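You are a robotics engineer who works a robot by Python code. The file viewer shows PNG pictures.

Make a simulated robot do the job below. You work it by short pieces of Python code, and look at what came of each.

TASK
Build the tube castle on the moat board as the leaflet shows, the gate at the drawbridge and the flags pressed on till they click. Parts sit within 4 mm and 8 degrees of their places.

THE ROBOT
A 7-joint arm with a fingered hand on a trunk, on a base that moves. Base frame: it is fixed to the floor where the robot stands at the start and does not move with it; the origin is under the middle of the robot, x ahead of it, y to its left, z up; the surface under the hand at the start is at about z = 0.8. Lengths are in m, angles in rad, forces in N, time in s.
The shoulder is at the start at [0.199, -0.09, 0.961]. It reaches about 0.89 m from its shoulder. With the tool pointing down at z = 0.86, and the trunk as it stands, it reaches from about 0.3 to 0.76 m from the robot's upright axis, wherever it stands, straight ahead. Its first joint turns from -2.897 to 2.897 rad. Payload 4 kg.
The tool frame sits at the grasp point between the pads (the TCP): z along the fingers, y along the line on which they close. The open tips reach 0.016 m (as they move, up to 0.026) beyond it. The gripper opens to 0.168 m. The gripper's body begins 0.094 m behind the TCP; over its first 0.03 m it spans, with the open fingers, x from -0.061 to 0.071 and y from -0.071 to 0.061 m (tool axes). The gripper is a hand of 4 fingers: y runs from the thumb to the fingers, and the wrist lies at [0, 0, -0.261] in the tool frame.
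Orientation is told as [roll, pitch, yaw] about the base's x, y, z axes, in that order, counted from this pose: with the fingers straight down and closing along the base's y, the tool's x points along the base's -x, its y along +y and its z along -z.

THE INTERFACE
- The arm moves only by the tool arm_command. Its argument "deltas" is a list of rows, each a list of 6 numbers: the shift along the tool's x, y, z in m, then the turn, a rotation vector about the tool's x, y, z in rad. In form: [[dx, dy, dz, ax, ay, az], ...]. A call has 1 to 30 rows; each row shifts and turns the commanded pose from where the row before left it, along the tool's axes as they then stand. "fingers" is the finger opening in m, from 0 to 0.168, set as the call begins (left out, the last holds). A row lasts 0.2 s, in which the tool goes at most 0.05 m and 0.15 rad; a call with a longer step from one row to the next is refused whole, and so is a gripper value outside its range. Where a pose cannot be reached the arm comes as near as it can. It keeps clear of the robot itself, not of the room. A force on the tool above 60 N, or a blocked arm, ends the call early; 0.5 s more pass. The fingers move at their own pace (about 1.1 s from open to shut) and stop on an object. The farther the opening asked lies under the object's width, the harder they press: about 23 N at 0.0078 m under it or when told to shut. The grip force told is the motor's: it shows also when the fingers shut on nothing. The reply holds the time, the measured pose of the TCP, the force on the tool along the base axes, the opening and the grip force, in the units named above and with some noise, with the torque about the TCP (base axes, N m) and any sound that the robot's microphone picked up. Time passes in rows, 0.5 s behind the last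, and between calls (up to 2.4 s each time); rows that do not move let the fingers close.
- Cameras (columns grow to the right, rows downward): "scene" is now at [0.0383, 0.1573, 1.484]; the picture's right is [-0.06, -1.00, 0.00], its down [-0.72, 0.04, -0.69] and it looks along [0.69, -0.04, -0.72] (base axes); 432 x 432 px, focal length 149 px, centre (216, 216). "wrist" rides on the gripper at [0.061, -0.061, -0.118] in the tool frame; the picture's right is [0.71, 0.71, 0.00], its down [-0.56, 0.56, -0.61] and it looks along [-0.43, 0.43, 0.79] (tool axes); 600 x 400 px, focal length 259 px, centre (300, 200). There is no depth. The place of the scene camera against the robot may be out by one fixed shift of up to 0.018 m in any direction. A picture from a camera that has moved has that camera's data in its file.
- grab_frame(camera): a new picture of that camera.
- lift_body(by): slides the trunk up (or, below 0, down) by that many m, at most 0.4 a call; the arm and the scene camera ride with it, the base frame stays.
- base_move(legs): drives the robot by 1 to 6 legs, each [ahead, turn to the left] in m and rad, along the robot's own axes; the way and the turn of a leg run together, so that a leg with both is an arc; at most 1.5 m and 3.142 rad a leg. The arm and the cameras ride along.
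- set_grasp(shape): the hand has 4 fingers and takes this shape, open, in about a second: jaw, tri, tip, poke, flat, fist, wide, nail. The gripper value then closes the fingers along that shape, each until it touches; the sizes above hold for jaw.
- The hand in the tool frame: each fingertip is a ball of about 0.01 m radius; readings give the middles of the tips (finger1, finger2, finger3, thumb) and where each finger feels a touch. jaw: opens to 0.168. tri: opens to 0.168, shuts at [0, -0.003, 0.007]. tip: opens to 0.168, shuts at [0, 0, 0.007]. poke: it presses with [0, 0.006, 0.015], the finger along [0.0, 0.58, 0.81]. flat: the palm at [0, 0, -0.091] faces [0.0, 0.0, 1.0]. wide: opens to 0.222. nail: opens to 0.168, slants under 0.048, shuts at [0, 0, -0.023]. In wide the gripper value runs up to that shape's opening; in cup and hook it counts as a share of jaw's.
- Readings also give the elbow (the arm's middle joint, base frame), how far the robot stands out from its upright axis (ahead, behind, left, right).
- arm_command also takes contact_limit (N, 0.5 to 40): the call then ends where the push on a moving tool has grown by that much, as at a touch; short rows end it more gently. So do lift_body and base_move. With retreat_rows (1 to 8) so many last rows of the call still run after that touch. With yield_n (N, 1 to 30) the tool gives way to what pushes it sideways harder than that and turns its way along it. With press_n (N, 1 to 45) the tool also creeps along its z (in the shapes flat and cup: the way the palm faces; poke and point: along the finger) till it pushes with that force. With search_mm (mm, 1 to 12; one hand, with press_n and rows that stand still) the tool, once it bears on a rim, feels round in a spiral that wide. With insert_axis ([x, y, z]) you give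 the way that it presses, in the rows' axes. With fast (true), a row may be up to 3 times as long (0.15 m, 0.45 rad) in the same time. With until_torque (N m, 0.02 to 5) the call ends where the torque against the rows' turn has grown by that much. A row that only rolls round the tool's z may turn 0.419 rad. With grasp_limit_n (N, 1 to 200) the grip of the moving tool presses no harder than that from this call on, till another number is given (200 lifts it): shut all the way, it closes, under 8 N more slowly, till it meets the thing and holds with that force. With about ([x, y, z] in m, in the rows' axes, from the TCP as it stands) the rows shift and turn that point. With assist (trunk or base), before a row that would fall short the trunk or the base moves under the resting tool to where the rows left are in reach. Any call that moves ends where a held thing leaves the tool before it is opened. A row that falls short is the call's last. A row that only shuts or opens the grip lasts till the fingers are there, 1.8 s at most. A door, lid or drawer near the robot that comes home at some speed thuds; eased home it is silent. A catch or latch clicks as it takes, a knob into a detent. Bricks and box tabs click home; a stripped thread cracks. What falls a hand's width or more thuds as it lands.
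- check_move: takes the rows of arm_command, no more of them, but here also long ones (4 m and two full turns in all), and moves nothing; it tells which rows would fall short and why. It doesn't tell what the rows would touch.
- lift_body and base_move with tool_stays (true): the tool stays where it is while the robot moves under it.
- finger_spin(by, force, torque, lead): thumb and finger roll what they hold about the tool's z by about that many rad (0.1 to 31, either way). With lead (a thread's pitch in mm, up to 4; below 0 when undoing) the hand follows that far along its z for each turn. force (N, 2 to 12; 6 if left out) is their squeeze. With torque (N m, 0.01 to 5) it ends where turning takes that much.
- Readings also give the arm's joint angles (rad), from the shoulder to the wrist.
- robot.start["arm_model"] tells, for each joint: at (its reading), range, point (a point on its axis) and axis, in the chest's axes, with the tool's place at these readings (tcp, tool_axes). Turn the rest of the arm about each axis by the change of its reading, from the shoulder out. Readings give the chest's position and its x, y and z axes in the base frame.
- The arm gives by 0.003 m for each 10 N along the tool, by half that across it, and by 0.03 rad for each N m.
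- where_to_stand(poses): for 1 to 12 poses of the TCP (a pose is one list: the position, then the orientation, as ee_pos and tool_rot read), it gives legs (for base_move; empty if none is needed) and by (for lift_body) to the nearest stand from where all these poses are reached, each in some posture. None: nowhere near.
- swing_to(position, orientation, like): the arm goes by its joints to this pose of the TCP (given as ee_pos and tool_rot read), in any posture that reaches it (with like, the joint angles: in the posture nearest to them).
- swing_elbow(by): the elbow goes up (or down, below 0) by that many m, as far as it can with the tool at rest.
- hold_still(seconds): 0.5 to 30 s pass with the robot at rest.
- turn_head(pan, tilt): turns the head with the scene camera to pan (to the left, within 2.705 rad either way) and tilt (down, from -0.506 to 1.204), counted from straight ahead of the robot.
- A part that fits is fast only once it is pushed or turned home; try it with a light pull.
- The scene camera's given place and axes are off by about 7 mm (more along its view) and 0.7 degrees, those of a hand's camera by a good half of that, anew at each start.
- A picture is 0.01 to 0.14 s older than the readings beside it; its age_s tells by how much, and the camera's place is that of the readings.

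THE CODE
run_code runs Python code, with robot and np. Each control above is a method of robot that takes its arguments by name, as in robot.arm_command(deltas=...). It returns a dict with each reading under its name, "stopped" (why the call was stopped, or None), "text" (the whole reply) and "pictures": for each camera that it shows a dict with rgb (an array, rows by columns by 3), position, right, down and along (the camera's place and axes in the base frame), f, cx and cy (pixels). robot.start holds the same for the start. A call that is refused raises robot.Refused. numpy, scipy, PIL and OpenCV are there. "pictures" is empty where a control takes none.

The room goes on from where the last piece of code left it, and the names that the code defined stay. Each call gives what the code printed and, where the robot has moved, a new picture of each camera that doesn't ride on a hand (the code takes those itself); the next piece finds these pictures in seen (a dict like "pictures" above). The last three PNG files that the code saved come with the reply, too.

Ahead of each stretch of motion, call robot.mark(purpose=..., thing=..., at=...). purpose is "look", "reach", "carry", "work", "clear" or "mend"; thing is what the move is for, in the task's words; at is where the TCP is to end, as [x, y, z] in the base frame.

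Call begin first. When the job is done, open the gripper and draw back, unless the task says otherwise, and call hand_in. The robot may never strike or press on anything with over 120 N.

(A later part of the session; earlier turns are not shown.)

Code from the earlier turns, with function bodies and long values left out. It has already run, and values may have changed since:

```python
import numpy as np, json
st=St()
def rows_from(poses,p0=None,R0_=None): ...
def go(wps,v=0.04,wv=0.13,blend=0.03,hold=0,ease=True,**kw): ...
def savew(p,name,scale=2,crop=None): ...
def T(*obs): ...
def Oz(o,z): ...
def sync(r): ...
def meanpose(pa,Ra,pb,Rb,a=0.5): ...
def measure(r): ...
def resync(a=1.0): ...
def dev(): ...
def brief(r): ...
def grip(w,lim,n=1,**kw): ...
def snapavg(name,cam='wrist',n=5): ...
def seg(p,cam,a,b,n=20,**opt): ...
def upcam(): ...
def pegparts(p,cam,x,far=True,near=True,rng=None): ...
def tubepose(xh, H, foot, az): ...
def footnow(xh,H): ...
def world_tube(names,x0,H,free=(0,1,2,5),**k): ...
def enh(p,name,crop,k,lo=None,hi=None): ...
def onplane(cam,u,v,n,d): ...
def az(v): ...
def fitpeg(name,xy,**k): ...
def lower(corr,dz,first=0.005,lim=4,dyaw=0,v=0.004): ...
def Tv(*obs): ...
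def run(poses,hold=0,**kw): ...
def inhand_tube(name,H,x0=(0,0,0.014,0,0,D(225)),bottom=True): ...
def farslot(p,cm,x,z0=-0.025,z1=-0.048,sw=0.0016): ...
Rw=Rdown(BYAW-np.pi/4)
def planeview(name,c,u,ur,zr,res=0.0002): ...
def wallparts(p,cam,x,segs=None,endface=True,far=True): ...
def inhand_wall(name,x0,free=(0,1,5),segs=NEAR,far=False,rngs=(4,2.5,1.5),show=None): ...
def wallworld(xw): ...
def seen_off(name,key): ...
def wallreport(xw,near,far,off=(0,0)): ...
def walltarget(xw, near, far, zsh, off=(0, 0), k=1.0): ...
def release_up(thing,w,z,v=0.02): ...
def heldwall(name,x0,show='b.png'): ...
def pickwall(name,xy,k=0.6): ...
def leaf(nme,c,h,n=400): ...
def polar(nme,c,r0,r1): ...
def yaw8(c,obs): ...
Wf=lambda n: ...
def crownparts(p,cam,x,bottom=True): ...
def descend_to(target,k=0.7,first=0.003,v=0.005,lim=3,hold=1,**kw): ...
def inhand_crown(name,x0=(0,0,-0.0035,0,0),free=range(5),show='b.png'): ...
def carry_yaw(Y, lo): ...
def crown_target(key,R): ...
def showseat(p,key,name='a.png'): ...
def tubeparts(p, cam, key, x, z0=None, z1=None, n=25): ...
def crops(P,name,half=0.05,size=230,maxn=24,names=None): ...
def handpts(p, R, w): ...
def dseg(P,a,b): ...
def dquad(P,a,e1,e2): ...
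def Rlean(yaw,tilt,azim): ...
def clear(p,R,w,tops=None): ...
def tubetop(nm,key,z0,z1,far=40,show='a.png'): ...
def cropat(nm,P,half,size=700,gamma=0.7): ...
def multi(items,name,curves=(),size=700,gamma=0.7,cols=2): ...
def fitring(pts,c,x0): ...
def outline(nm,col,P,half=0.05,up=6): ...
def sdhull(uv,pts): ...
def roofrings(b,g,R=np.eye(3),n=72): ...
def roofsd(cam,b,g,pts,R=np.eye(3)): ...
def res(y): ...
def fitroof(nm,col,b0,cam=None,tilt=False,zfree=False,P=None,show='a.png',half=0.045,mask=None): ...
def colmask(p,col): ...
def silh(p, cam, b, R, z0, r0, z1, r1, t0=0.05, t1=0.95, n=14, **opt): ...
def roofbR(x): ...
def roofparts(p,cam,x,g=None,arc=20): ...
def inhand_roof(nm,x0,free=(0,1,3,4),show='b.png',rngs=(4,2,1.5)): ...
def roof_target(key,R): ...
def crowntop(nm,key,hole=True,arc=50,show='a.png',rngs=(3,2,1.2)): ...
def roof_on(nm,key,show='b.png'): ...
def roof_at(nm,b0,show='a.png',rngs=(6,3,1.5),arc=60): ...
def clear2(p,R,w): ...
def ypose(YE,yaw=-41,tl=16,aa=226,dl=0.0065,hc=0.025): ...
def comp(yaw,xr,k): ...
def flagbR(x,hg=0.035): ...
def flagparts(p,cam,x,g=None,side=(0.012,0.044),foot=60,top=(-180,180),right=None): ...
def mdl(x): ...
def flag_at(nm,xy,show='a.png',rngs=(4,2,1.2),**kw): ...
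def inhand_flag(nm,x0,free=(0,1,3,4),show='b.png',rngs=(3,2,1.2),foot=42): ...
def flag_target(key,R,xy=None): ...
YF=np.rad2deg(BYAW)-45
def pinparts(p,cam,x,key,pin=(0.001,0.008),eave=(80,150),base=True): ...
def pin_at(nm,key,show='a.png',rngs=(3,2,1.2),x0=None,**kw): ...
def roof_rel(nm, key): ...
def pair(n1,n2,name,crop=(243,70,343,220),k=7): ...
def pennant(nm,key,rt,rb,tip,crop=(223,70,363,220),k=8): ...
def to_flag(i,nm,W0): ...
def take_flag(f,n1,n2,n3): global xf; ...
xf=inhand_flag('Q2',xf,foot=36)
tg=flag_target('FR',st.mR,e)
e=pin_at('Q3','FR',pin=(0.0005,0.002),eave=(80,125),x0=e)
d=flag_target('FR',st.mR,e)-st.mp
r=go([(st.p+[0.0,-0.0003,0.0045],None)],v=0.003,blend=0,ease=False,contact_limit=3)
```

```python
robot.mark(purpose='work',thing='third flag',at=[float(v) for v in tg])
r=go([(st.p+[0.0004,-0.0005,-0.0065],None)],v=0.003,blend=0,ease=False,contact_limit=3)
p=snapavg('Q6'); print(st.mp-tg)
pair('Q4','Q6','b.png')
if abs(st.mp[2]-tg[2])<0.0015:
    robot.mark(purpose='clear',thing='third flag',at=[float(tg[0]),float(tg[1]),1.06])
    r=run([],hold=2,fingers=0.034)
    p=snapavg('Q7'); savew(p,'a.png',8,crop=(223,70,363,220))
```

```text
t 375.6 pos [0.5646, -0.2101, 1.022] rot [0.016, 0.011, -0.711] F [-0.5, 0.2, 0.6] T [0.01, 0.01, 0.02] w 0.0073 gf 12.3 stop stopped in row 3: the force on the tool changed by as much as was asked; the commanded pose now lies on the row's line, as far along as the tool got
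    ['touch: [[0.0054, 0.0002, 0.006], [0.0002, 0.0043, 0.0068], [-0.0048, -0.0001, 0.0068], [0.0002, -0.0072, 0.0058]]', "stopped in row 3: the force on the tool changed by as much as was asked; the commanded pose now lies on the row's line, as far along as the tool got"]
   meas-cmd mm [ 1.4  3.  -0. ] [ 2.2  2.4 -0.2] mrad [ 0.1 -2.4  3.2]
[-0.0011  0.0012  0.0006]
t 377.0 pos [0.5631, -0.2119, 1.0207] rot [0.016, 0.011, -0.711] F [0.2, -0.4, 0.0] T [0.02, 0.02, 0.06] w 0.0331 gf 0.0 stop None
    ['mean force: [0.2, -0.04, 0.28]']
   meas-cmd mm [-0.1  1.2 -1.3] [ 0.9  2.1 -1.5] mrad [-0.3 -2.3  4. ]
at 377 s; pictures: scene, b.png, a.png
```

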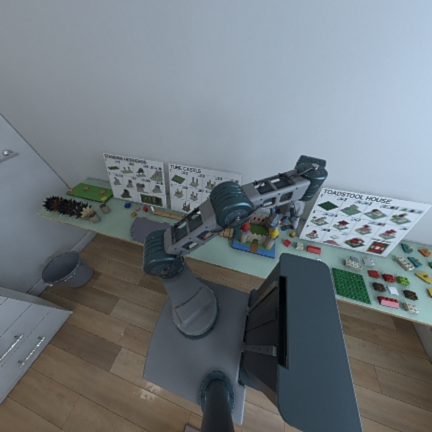

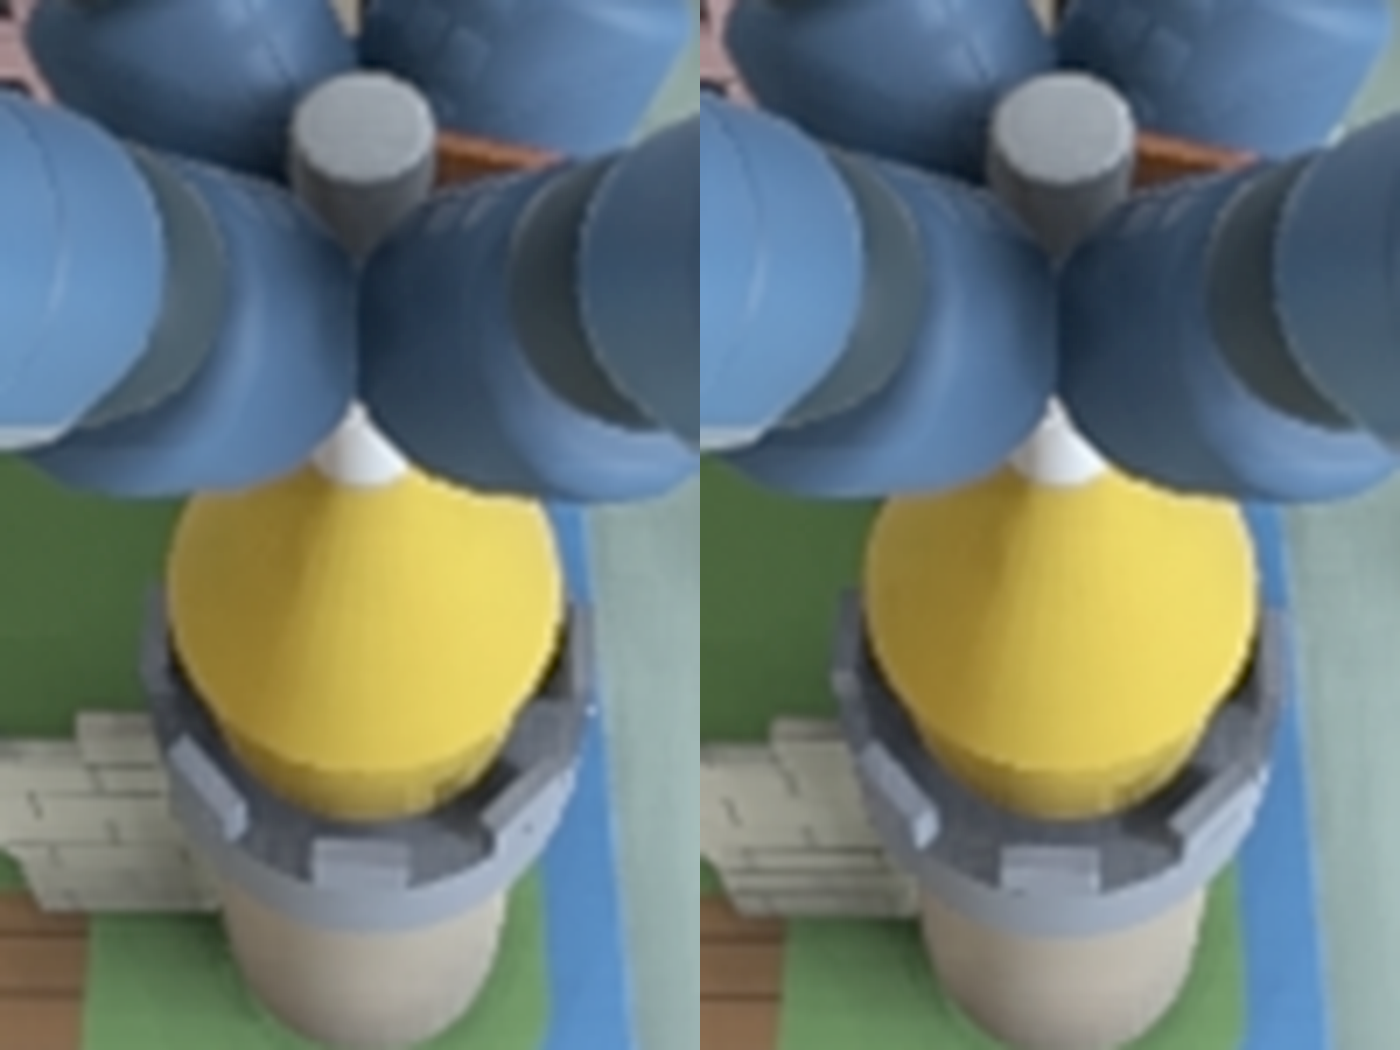

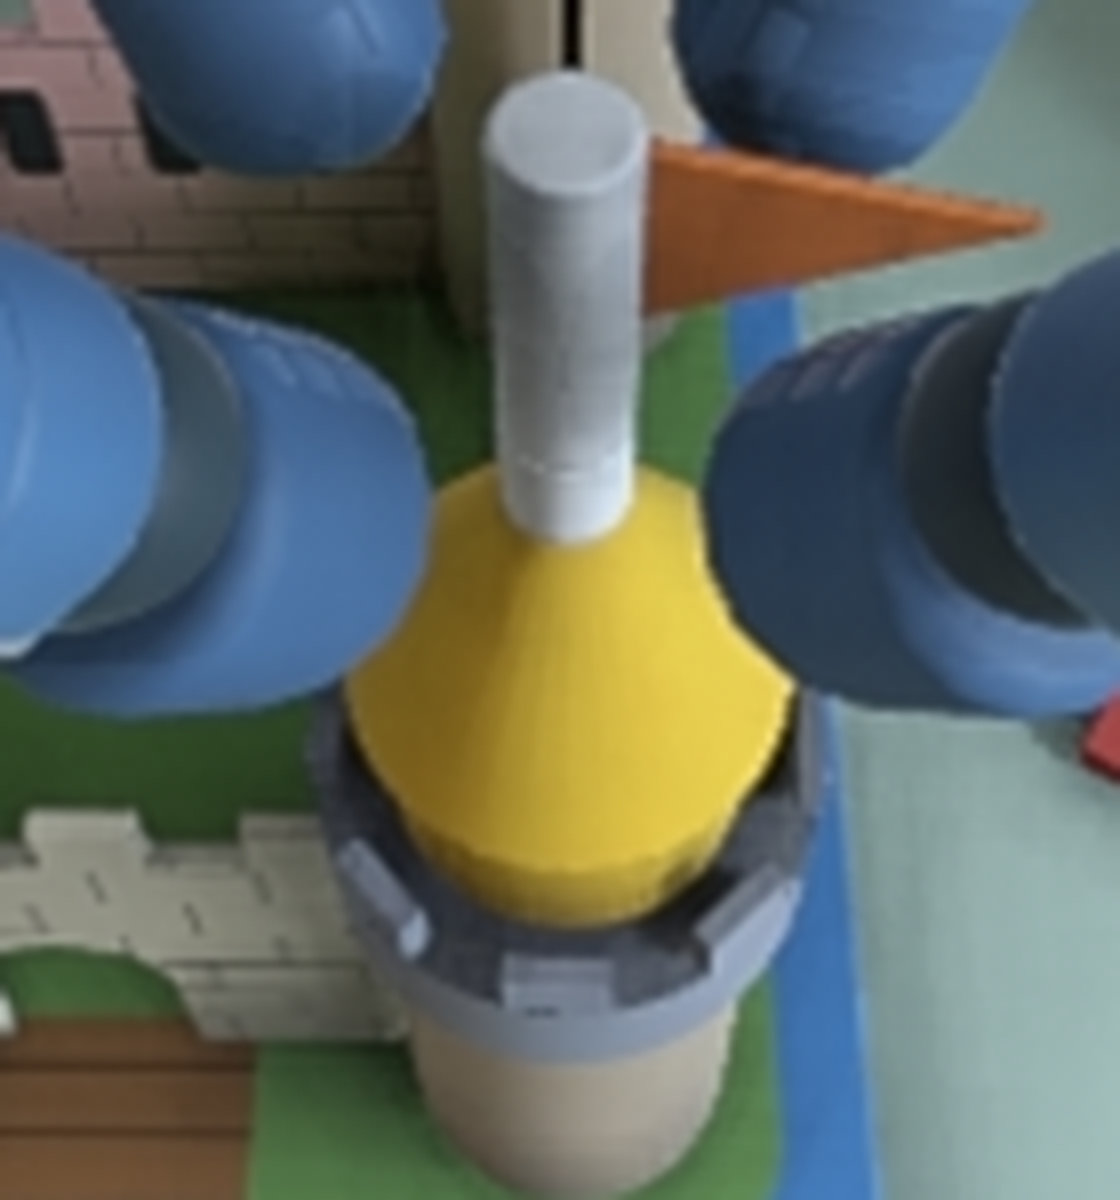

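```python
pennant('Q7','FR',(650,146),(643,315),(1045,218))
a=st.p.copy()
W0=[([a[0],a[1],1.07],None),([0.555,-0.05,1.065],Rw),([0.565,0.35,1.03],Rw)]
f=to_flag(3,'R0_',W0); print(f)
```

```text
pennant az - wanted 2.6712905105164566 len 0.028169218247443804
t 381.8 pos [0.5757, 0.5214, 0.8885] rot [0.002, -0.002, -0.713] F [-0.4, -0.2, -1.0] T [-0.01, -0.01, -0.01] w 0.0331 gf 0.0 stop None
    ['mean force: [0.06, 0.09, -0.57]']
   meas-cmd mm [-1.4  2.6 -3.5] [-1.5  1.5 -1.9] mrad [-0.7 -3.7  0.8]
  fit [0.5762 0.5197 0.8122 0.     0.    ] n 68 med px 0.1
[0.5762 0.5197]
at 382 s; pictures: scene, c.png, a.png
```

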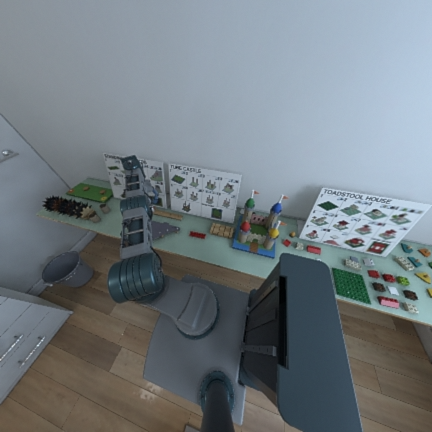

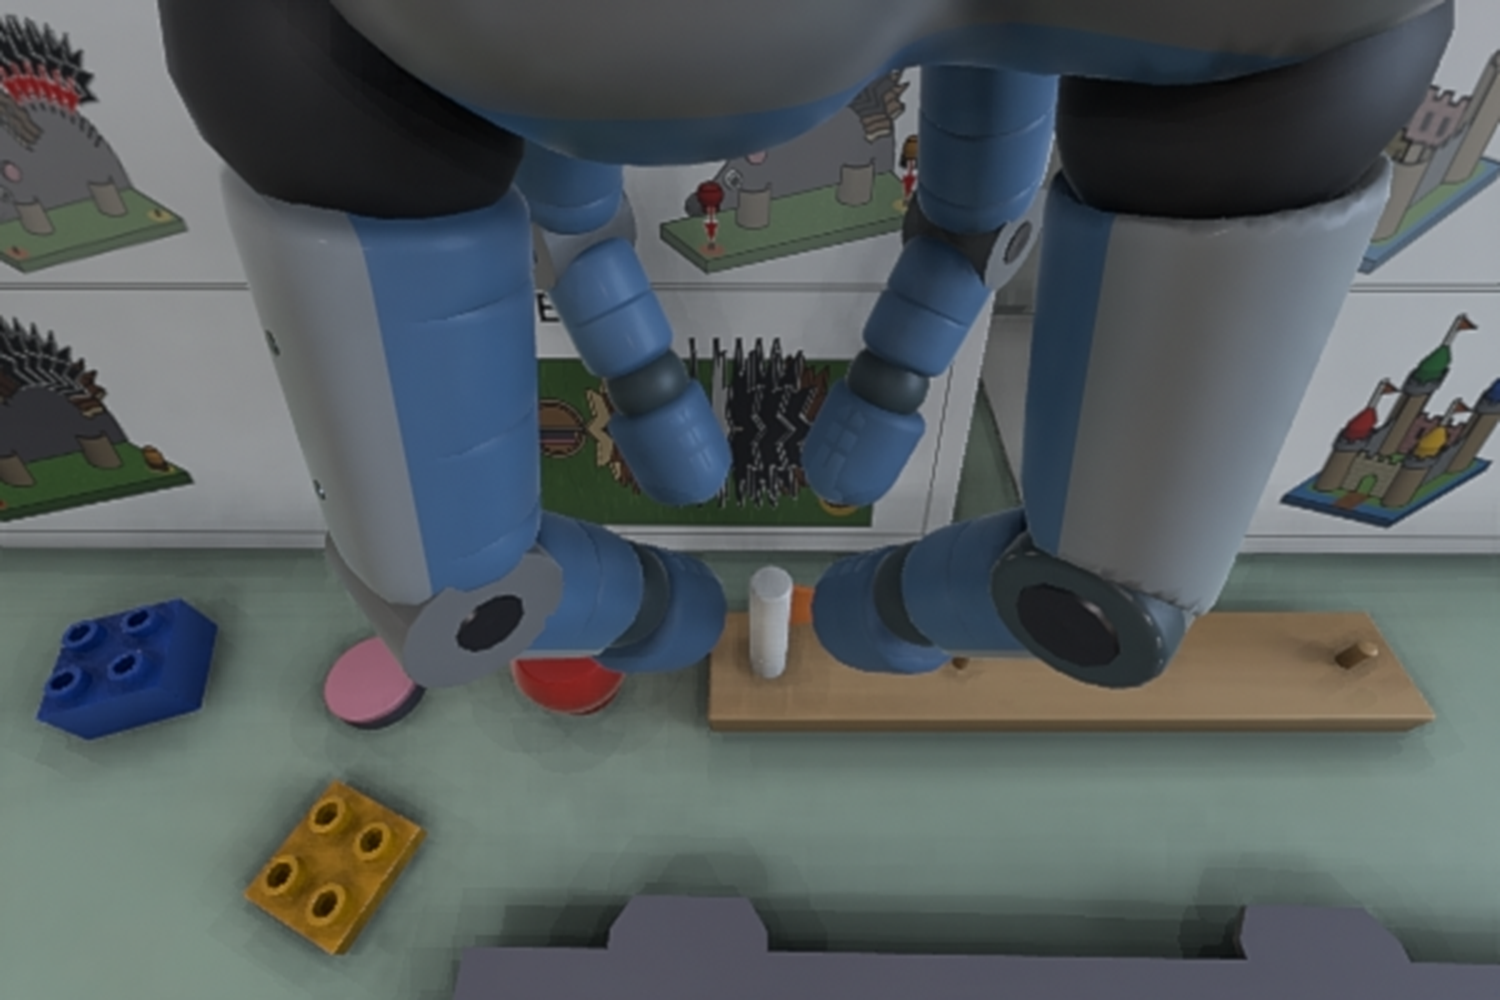

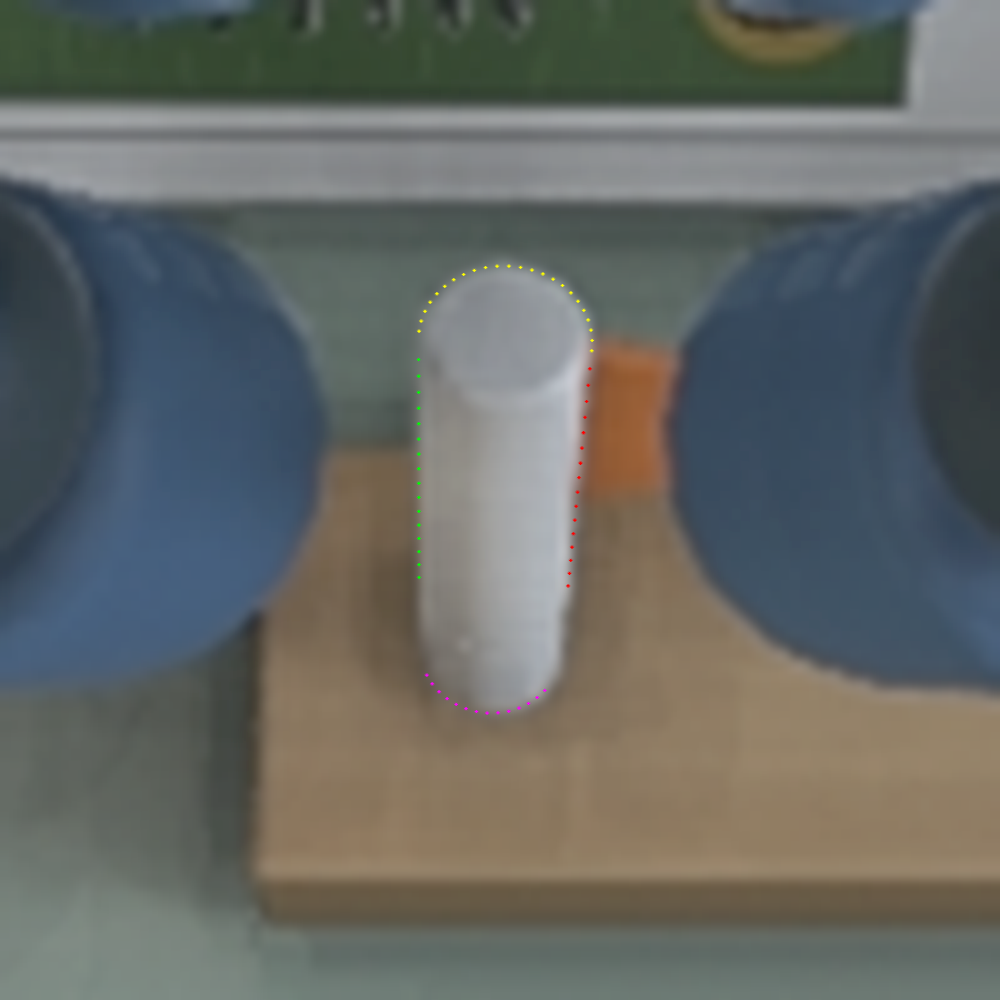

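```python
zf=take_flag(f,'S1','S2','S3'); print(zf)
```

```text
t 383.7 pos [0.5752, 0.5202, 0.8556] rot [0.002, -0.002, -0.713] F [0.2, 0.1, 0.4] T [0.02, -0.01, 0.02] w 0.0331 gf 0.0 stop None
   meas-cmd mm [-0.6  2.3 -0.6] [-0.1  2.9 -1.4] mrad [-0.6 -3.6  0.9]
  fit [0.5776 0.5191 0.8122 0.     0.    ] n 70 med px 0.23
off [ 0.0009 -0.002 ] 0.8551873949891698
t 384.2 pos [0.5759, 0.5176, 0.8549] rot [0.002, -0.002, -0.713] F [0.4, 0.6, 0.2] T [0.06, 0.02, 0.0] w 0.0331 gf 0.0 stop None
   meas-cmd mm [-0.6  1.4 -1.3] [ 0.8  3.8 -0.8] mrad [ 0.6 -3.5  2. ]
t 385.7 pos [0.5755, 0.5179, 0.8549] rot [0.0, -0.004, -0.712] F [0.6, -0.1, 0.1] T [-0.01, 0.02, 0.01] w 0.0039 gf 5.0 stop None
    ['mean force: [-0.14, -0.18, 0.31]', 'touch: [[0.0054, 0.0001, 0.0069], [-0.0002, 0.0071, 0.0067], [-0.0073, -0.0014, 0.0062], [-0.0005, -0.0036, 0.0078]]']
   meas-cmd mm [-1.   1.7 -1.3] [ 0.5  4.1 -0.9] mrad [-1.1 -3.4  2.7]
    tips [[0.013, 0.0006, 0.0072], [-0.0001, 0.0145, 0.0069], [-0.0137, 0.0003, 0.0074], [0.0006, -0.0108, 0.0069]]
  fit [ 0.0016  0.0027 -0.043  -0.0392 -0.0049] n 54 med px 0.13
   flag foot mm [  1.7   1.3 -42.9] tilt mrad [-39.  -5.]
-0.04295125064411365
at 386 s; pictures: scene, a.png
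```

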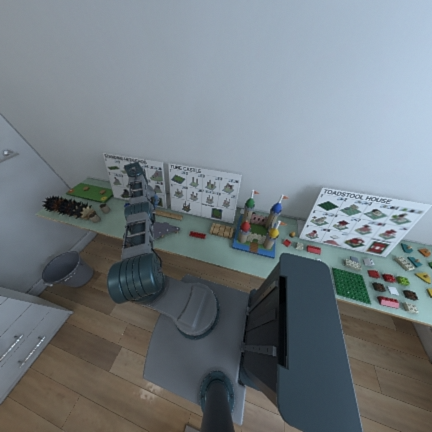

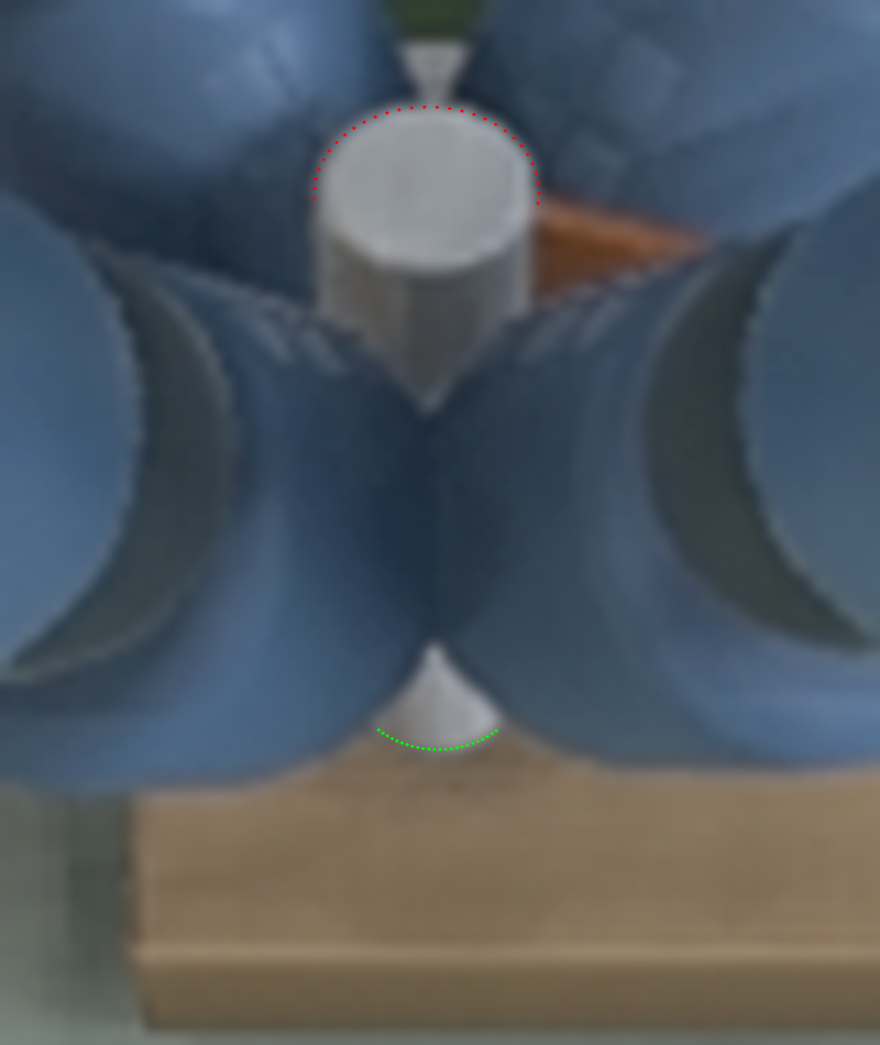

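```python
robot.mark(purpose='carry',thing='fourth flag',at=[0.554,-0.078,1.023])
r=go([(st.p+[0,0,0.016],None)],v=0.005,blend=0,ease=False,contact_limit=6,fingers=0.0,grasp_limit_n=14)
p=snapavg('S4'); xf[2]=zf+0.0013; xf=inhand_flag('S4',xf); savew(p,'c.png',2.5)
```

```text
t 387.0 pos [0.5753, 0.5156, 0.8719] rot [0.0, -0.004, -0.712] F [-1.0, -0.3, 0.4] T [0.01, 0.01, -0.01] w 0.0033 gf 12.8 stop None
    ['touch: [[0.0053, 0.0008, 0.0059], [0.0, 0.0072, 0.0066], [-0.0058, -0.001, 0.0058], [-0.0014, -0.0036, 0.0064]]']
   meas-cmd mm [-1.2 -0.6 -0.3] [-0.7  0.5  0.3] mrad [-1.5 -3.3  1.9]
  fit [ 0.001   0.0026 -0.0417 -0.0382  0.0051] n 54 med px 0.1
   flag foot mm [  0.8   1.2 -41.6] tilt mrad [-38.   5.]
at 387 s; pictures: scene, b.png, c.png
```

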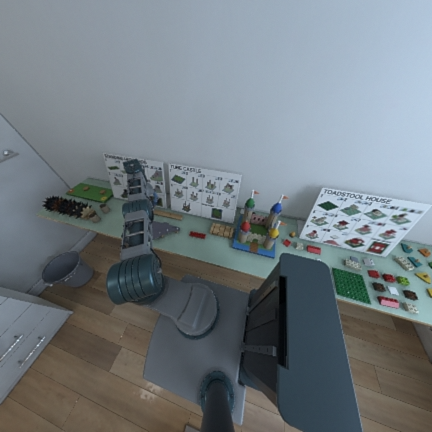

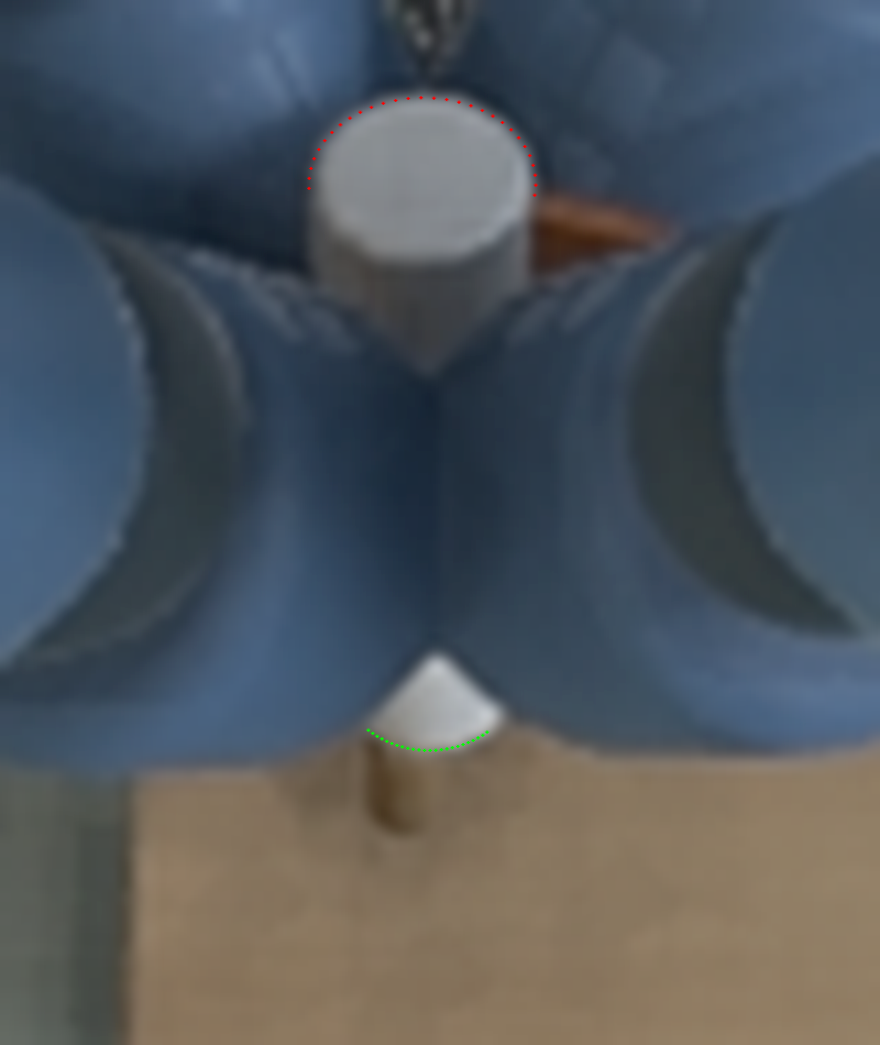

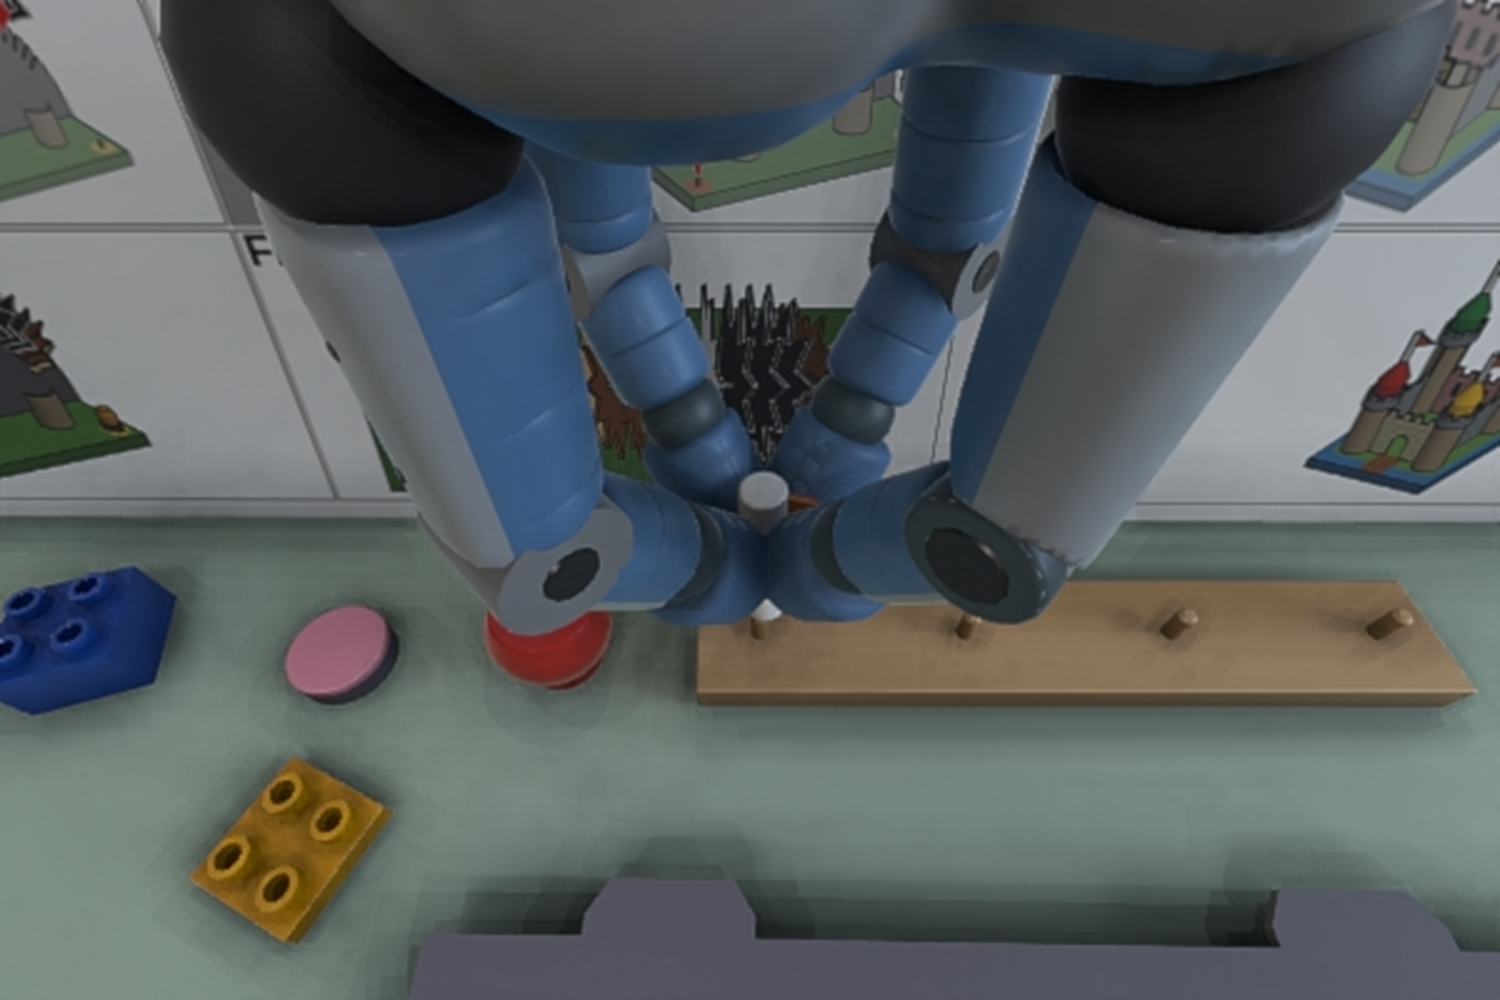

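```python
Rf=comp(YF,xf,0.8); tg=flag_target('FL',Rf); print(tg)
a=st.p.copy()
W=[(a+[-0.005,0,0.08],None),([0.555,0.20,1.05],Rf),([tg[0]-0.001,tg[1],1.068],Rf),([tg[0]-0.001,tg[1],tg[2]+0.024],Rf)]
t=robot.check_move(deltas=rows_from([(np.asarray(q,float),st.R if R_ is None else R_) for q,R_ in W]))['text']; print(t)
assert 'every row' in t
robot.mark(purpose='carry',thing='fourth flag',at=[float(v) for v in tg])
r=go(W,v=0.042,blend=0.02,hold=3)
p=snapavg('T1'); savew(p,'c.png',2.5)
xf=inhand_flag('T1',xf); e=pin_at('T1','FL'); d=flag_target('FL',st.mR,e)-st.mp; print(d*1000)
```

```text
[ 0.5524 -0.0787  1.0226]
every row is in reach
fingertips at the last pose, as now bent (base frame): [[0.542, -0.069, 1.04], [0.56, -0.067, 1.039], [0.561, -0.086, 1.04], [0.545, -0.085, 1.039]]
t 391.7 pos [0.553, -0.0786, 1.0467] rot [0.029, -0.001, -0.711] F [-0.3, -0.3, 0.2] T [0.02, 0.0, -0.01] w 0.0039 gf 14.2 stop None
    ['mean force: [0.28, -0.3, -0.33]', 'touch: [[0.0041, 0.0006, 0.0063], [-0.0001, 0.0078, 0.0062], [-0.0063, -0.0011, 0.0063], [-0.0004, -0.0035, 0.0069]]']
   meas-cmd mm [1.6 0.1 0.1] [ 2.   0.3 -1.1] mrad [-0.3  2.6  2.6]
  fit [ 0.0013  0.003  -0.0417 -0.0456 -0.0019] n 54 med px 0.22
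   flag foot mm [  1.4   1.4 -41.6] tilt mrad [-46.  -2.]
  fit [ 0.5564 -0.0774] n 64 med px 0.28
   pin seen-known [1.7 0. ]
[  0.504    0.1612 -23.4833]
at 392 s; pictures: scene, c.png, b.png, a.png
```

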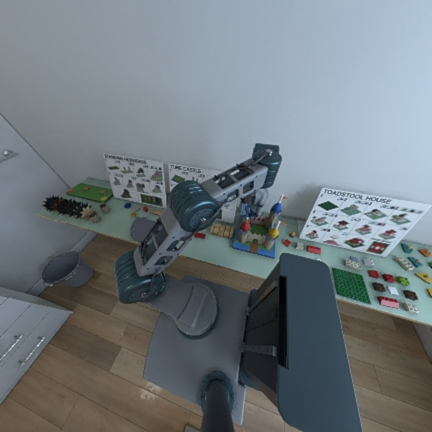

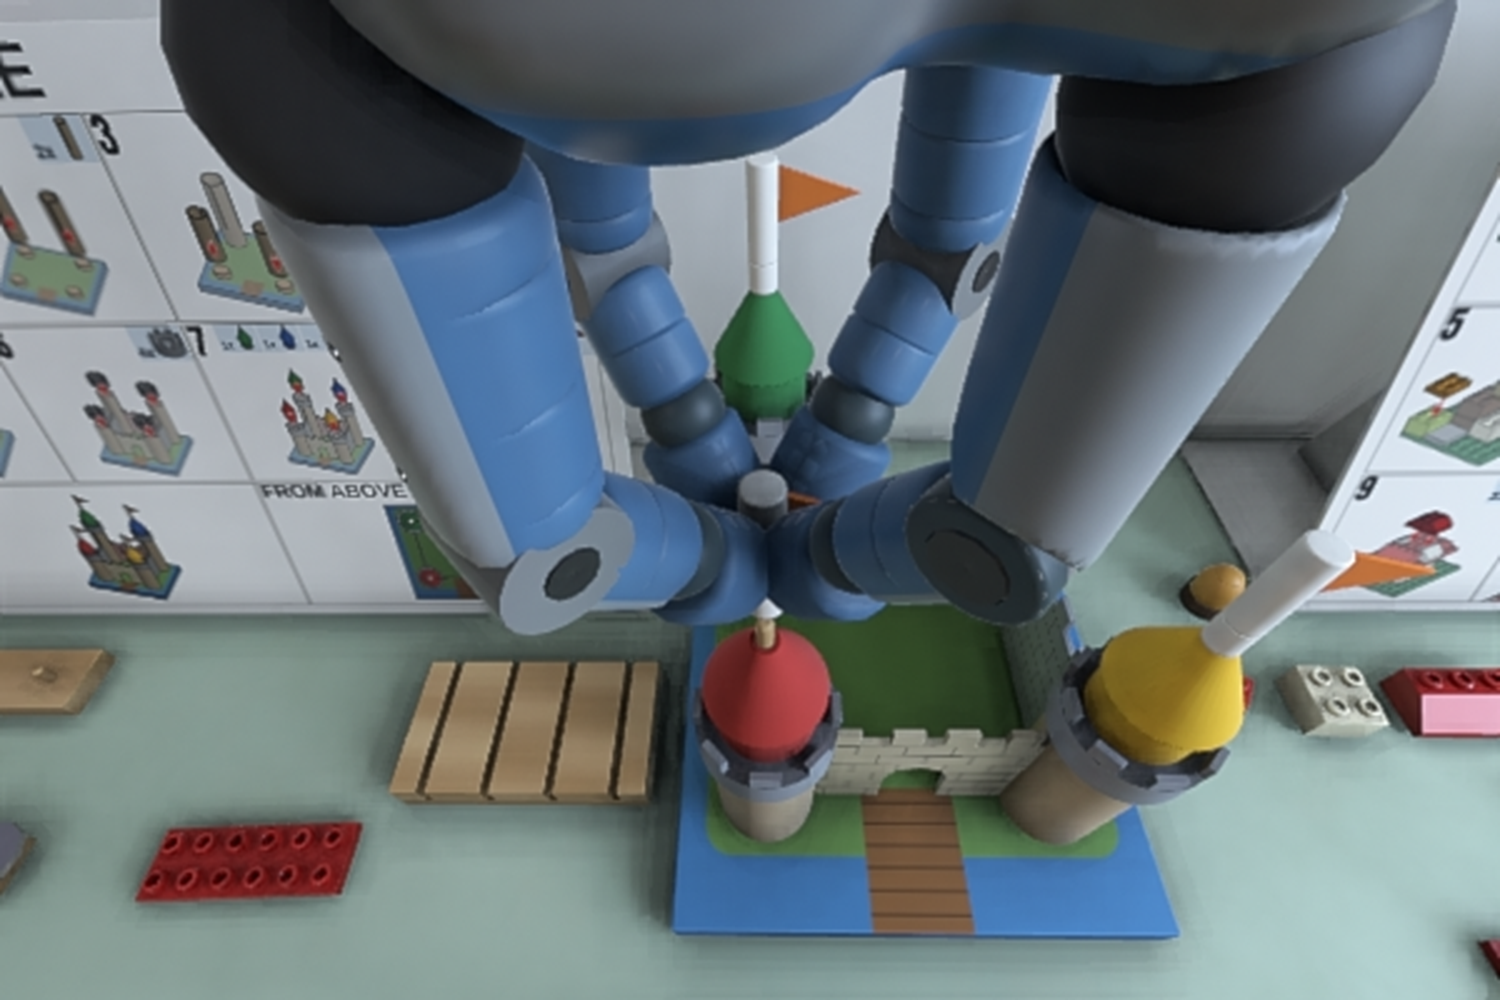

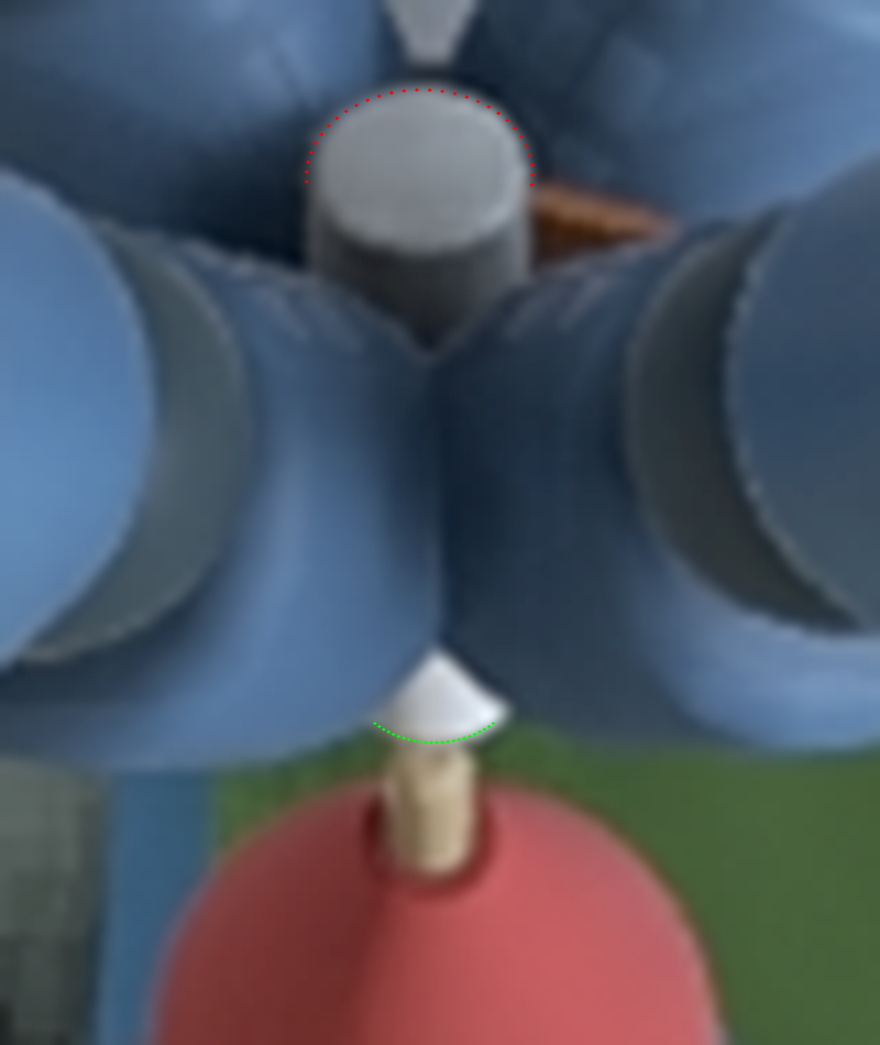

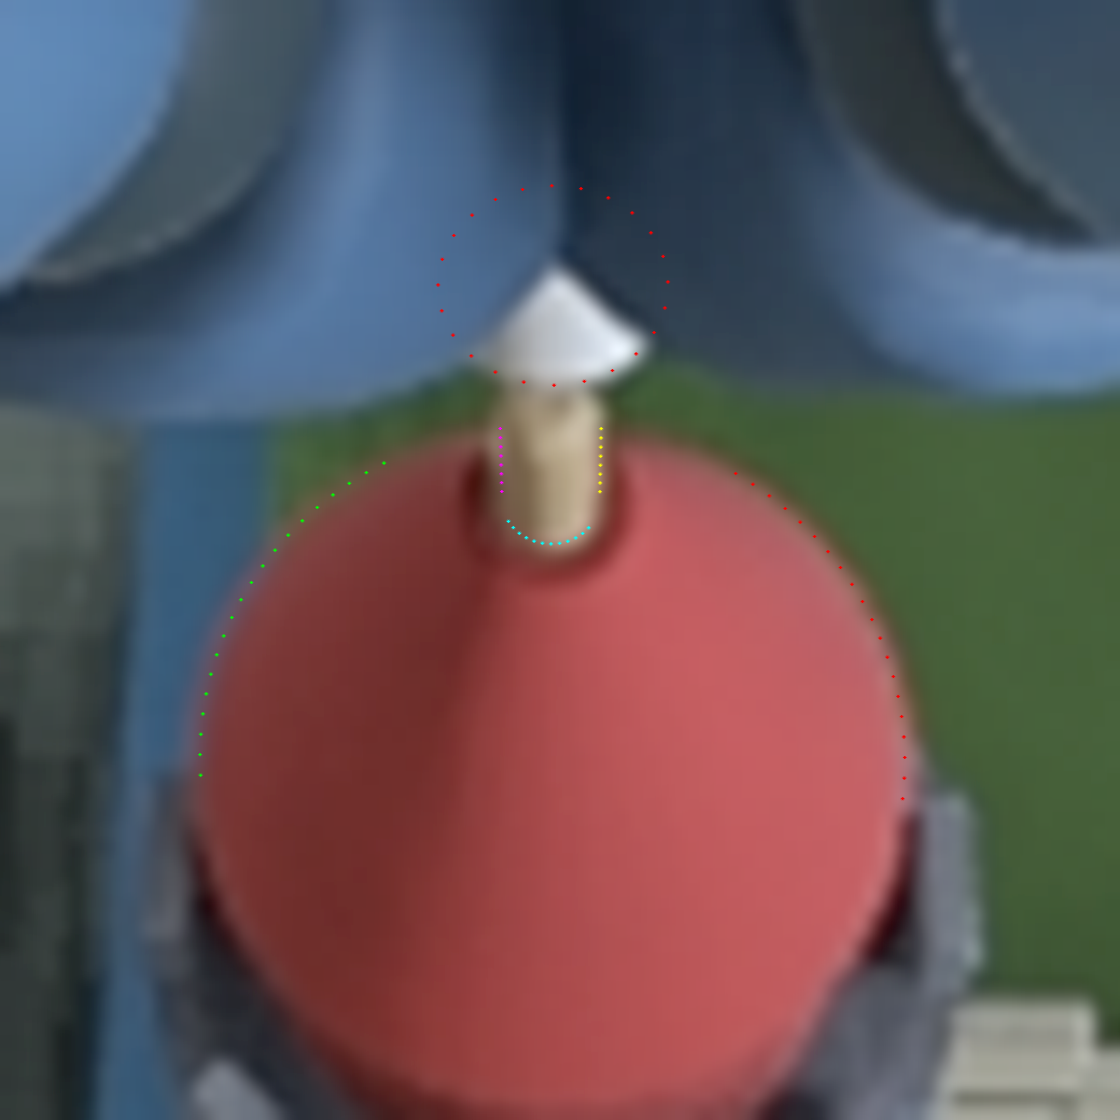

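```python
xf[2]+=0.0004
tg=flag_target('FL',st.mR,e)
robot.mark(purpose='work',thing='fourth flag',at=[float(v) for v in tg])
r=go([(st.p+[0.0004,0.0002,-0.0098],None)],v=0.004,blend=0,ease=False,contact_limit=3,hold=1)
p=snapavg('T2'); xf=inhand_flag('T2',xf,foot=34); e=pin_at('T2','FL',pin=(0.0005,0.003),eave=(80,125),x0=e); d=flag_target('FL',st.mR,e)-st.mp; print(d*1000)
if np.linalg.norm(d[:2])<0.0013 and not r['stopped']:
    a=st.p.copy(); tg=flag_target('FL',st.mR,e)
    r=go([(a+[0.7*d[0],0.7*d[1],-0.002],None),(a+[0.7*d[0],0.7*d[1],d[2]-0.003],None)],v=0.003,blend=0,ease=False,contact_limit=3)
    p=snapavg('T3'); savew(p,'c.png',8,crop=(243,70,343,220)); print(st.mp-tg)
```

```text
t 393.0 pos [0.5531, -0.0768, 1.0373] rot [0.029, -0.001, -0.711] F [0.3, -0.2, -0.2] T [0.02, 0.04, 0.04] w 0.0033 gf 14.3 stop None
    ['touch: [[0.0048, 0.0008, 0.0067], [0.0, 0.0073, 0.0065], [-0.0065, -0.0007, 0.006], [-0.0006, -0.0039, 0.0069]]']
   meas-cmd mm [1.3 1.7 0.5] [ 1.1  1.2 -0.9] mrad [0.1 2.7 2.9]
  fit [ 0.001   0.0026 -0.0413 -0.0277  0.0061] n 54 med px 0.14
   flag foot mm [  0.8   1.6 -41.2] tilt mrad [-28.   6.]
  fit [ 0.5562 -0.0775] n 64 med px 0.2
   pin seen-known [ 1.5 -0.1]
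[  0.782   -1.9771 -14.3711]
at 393 s; pictures: scene, b.png, a.png
```

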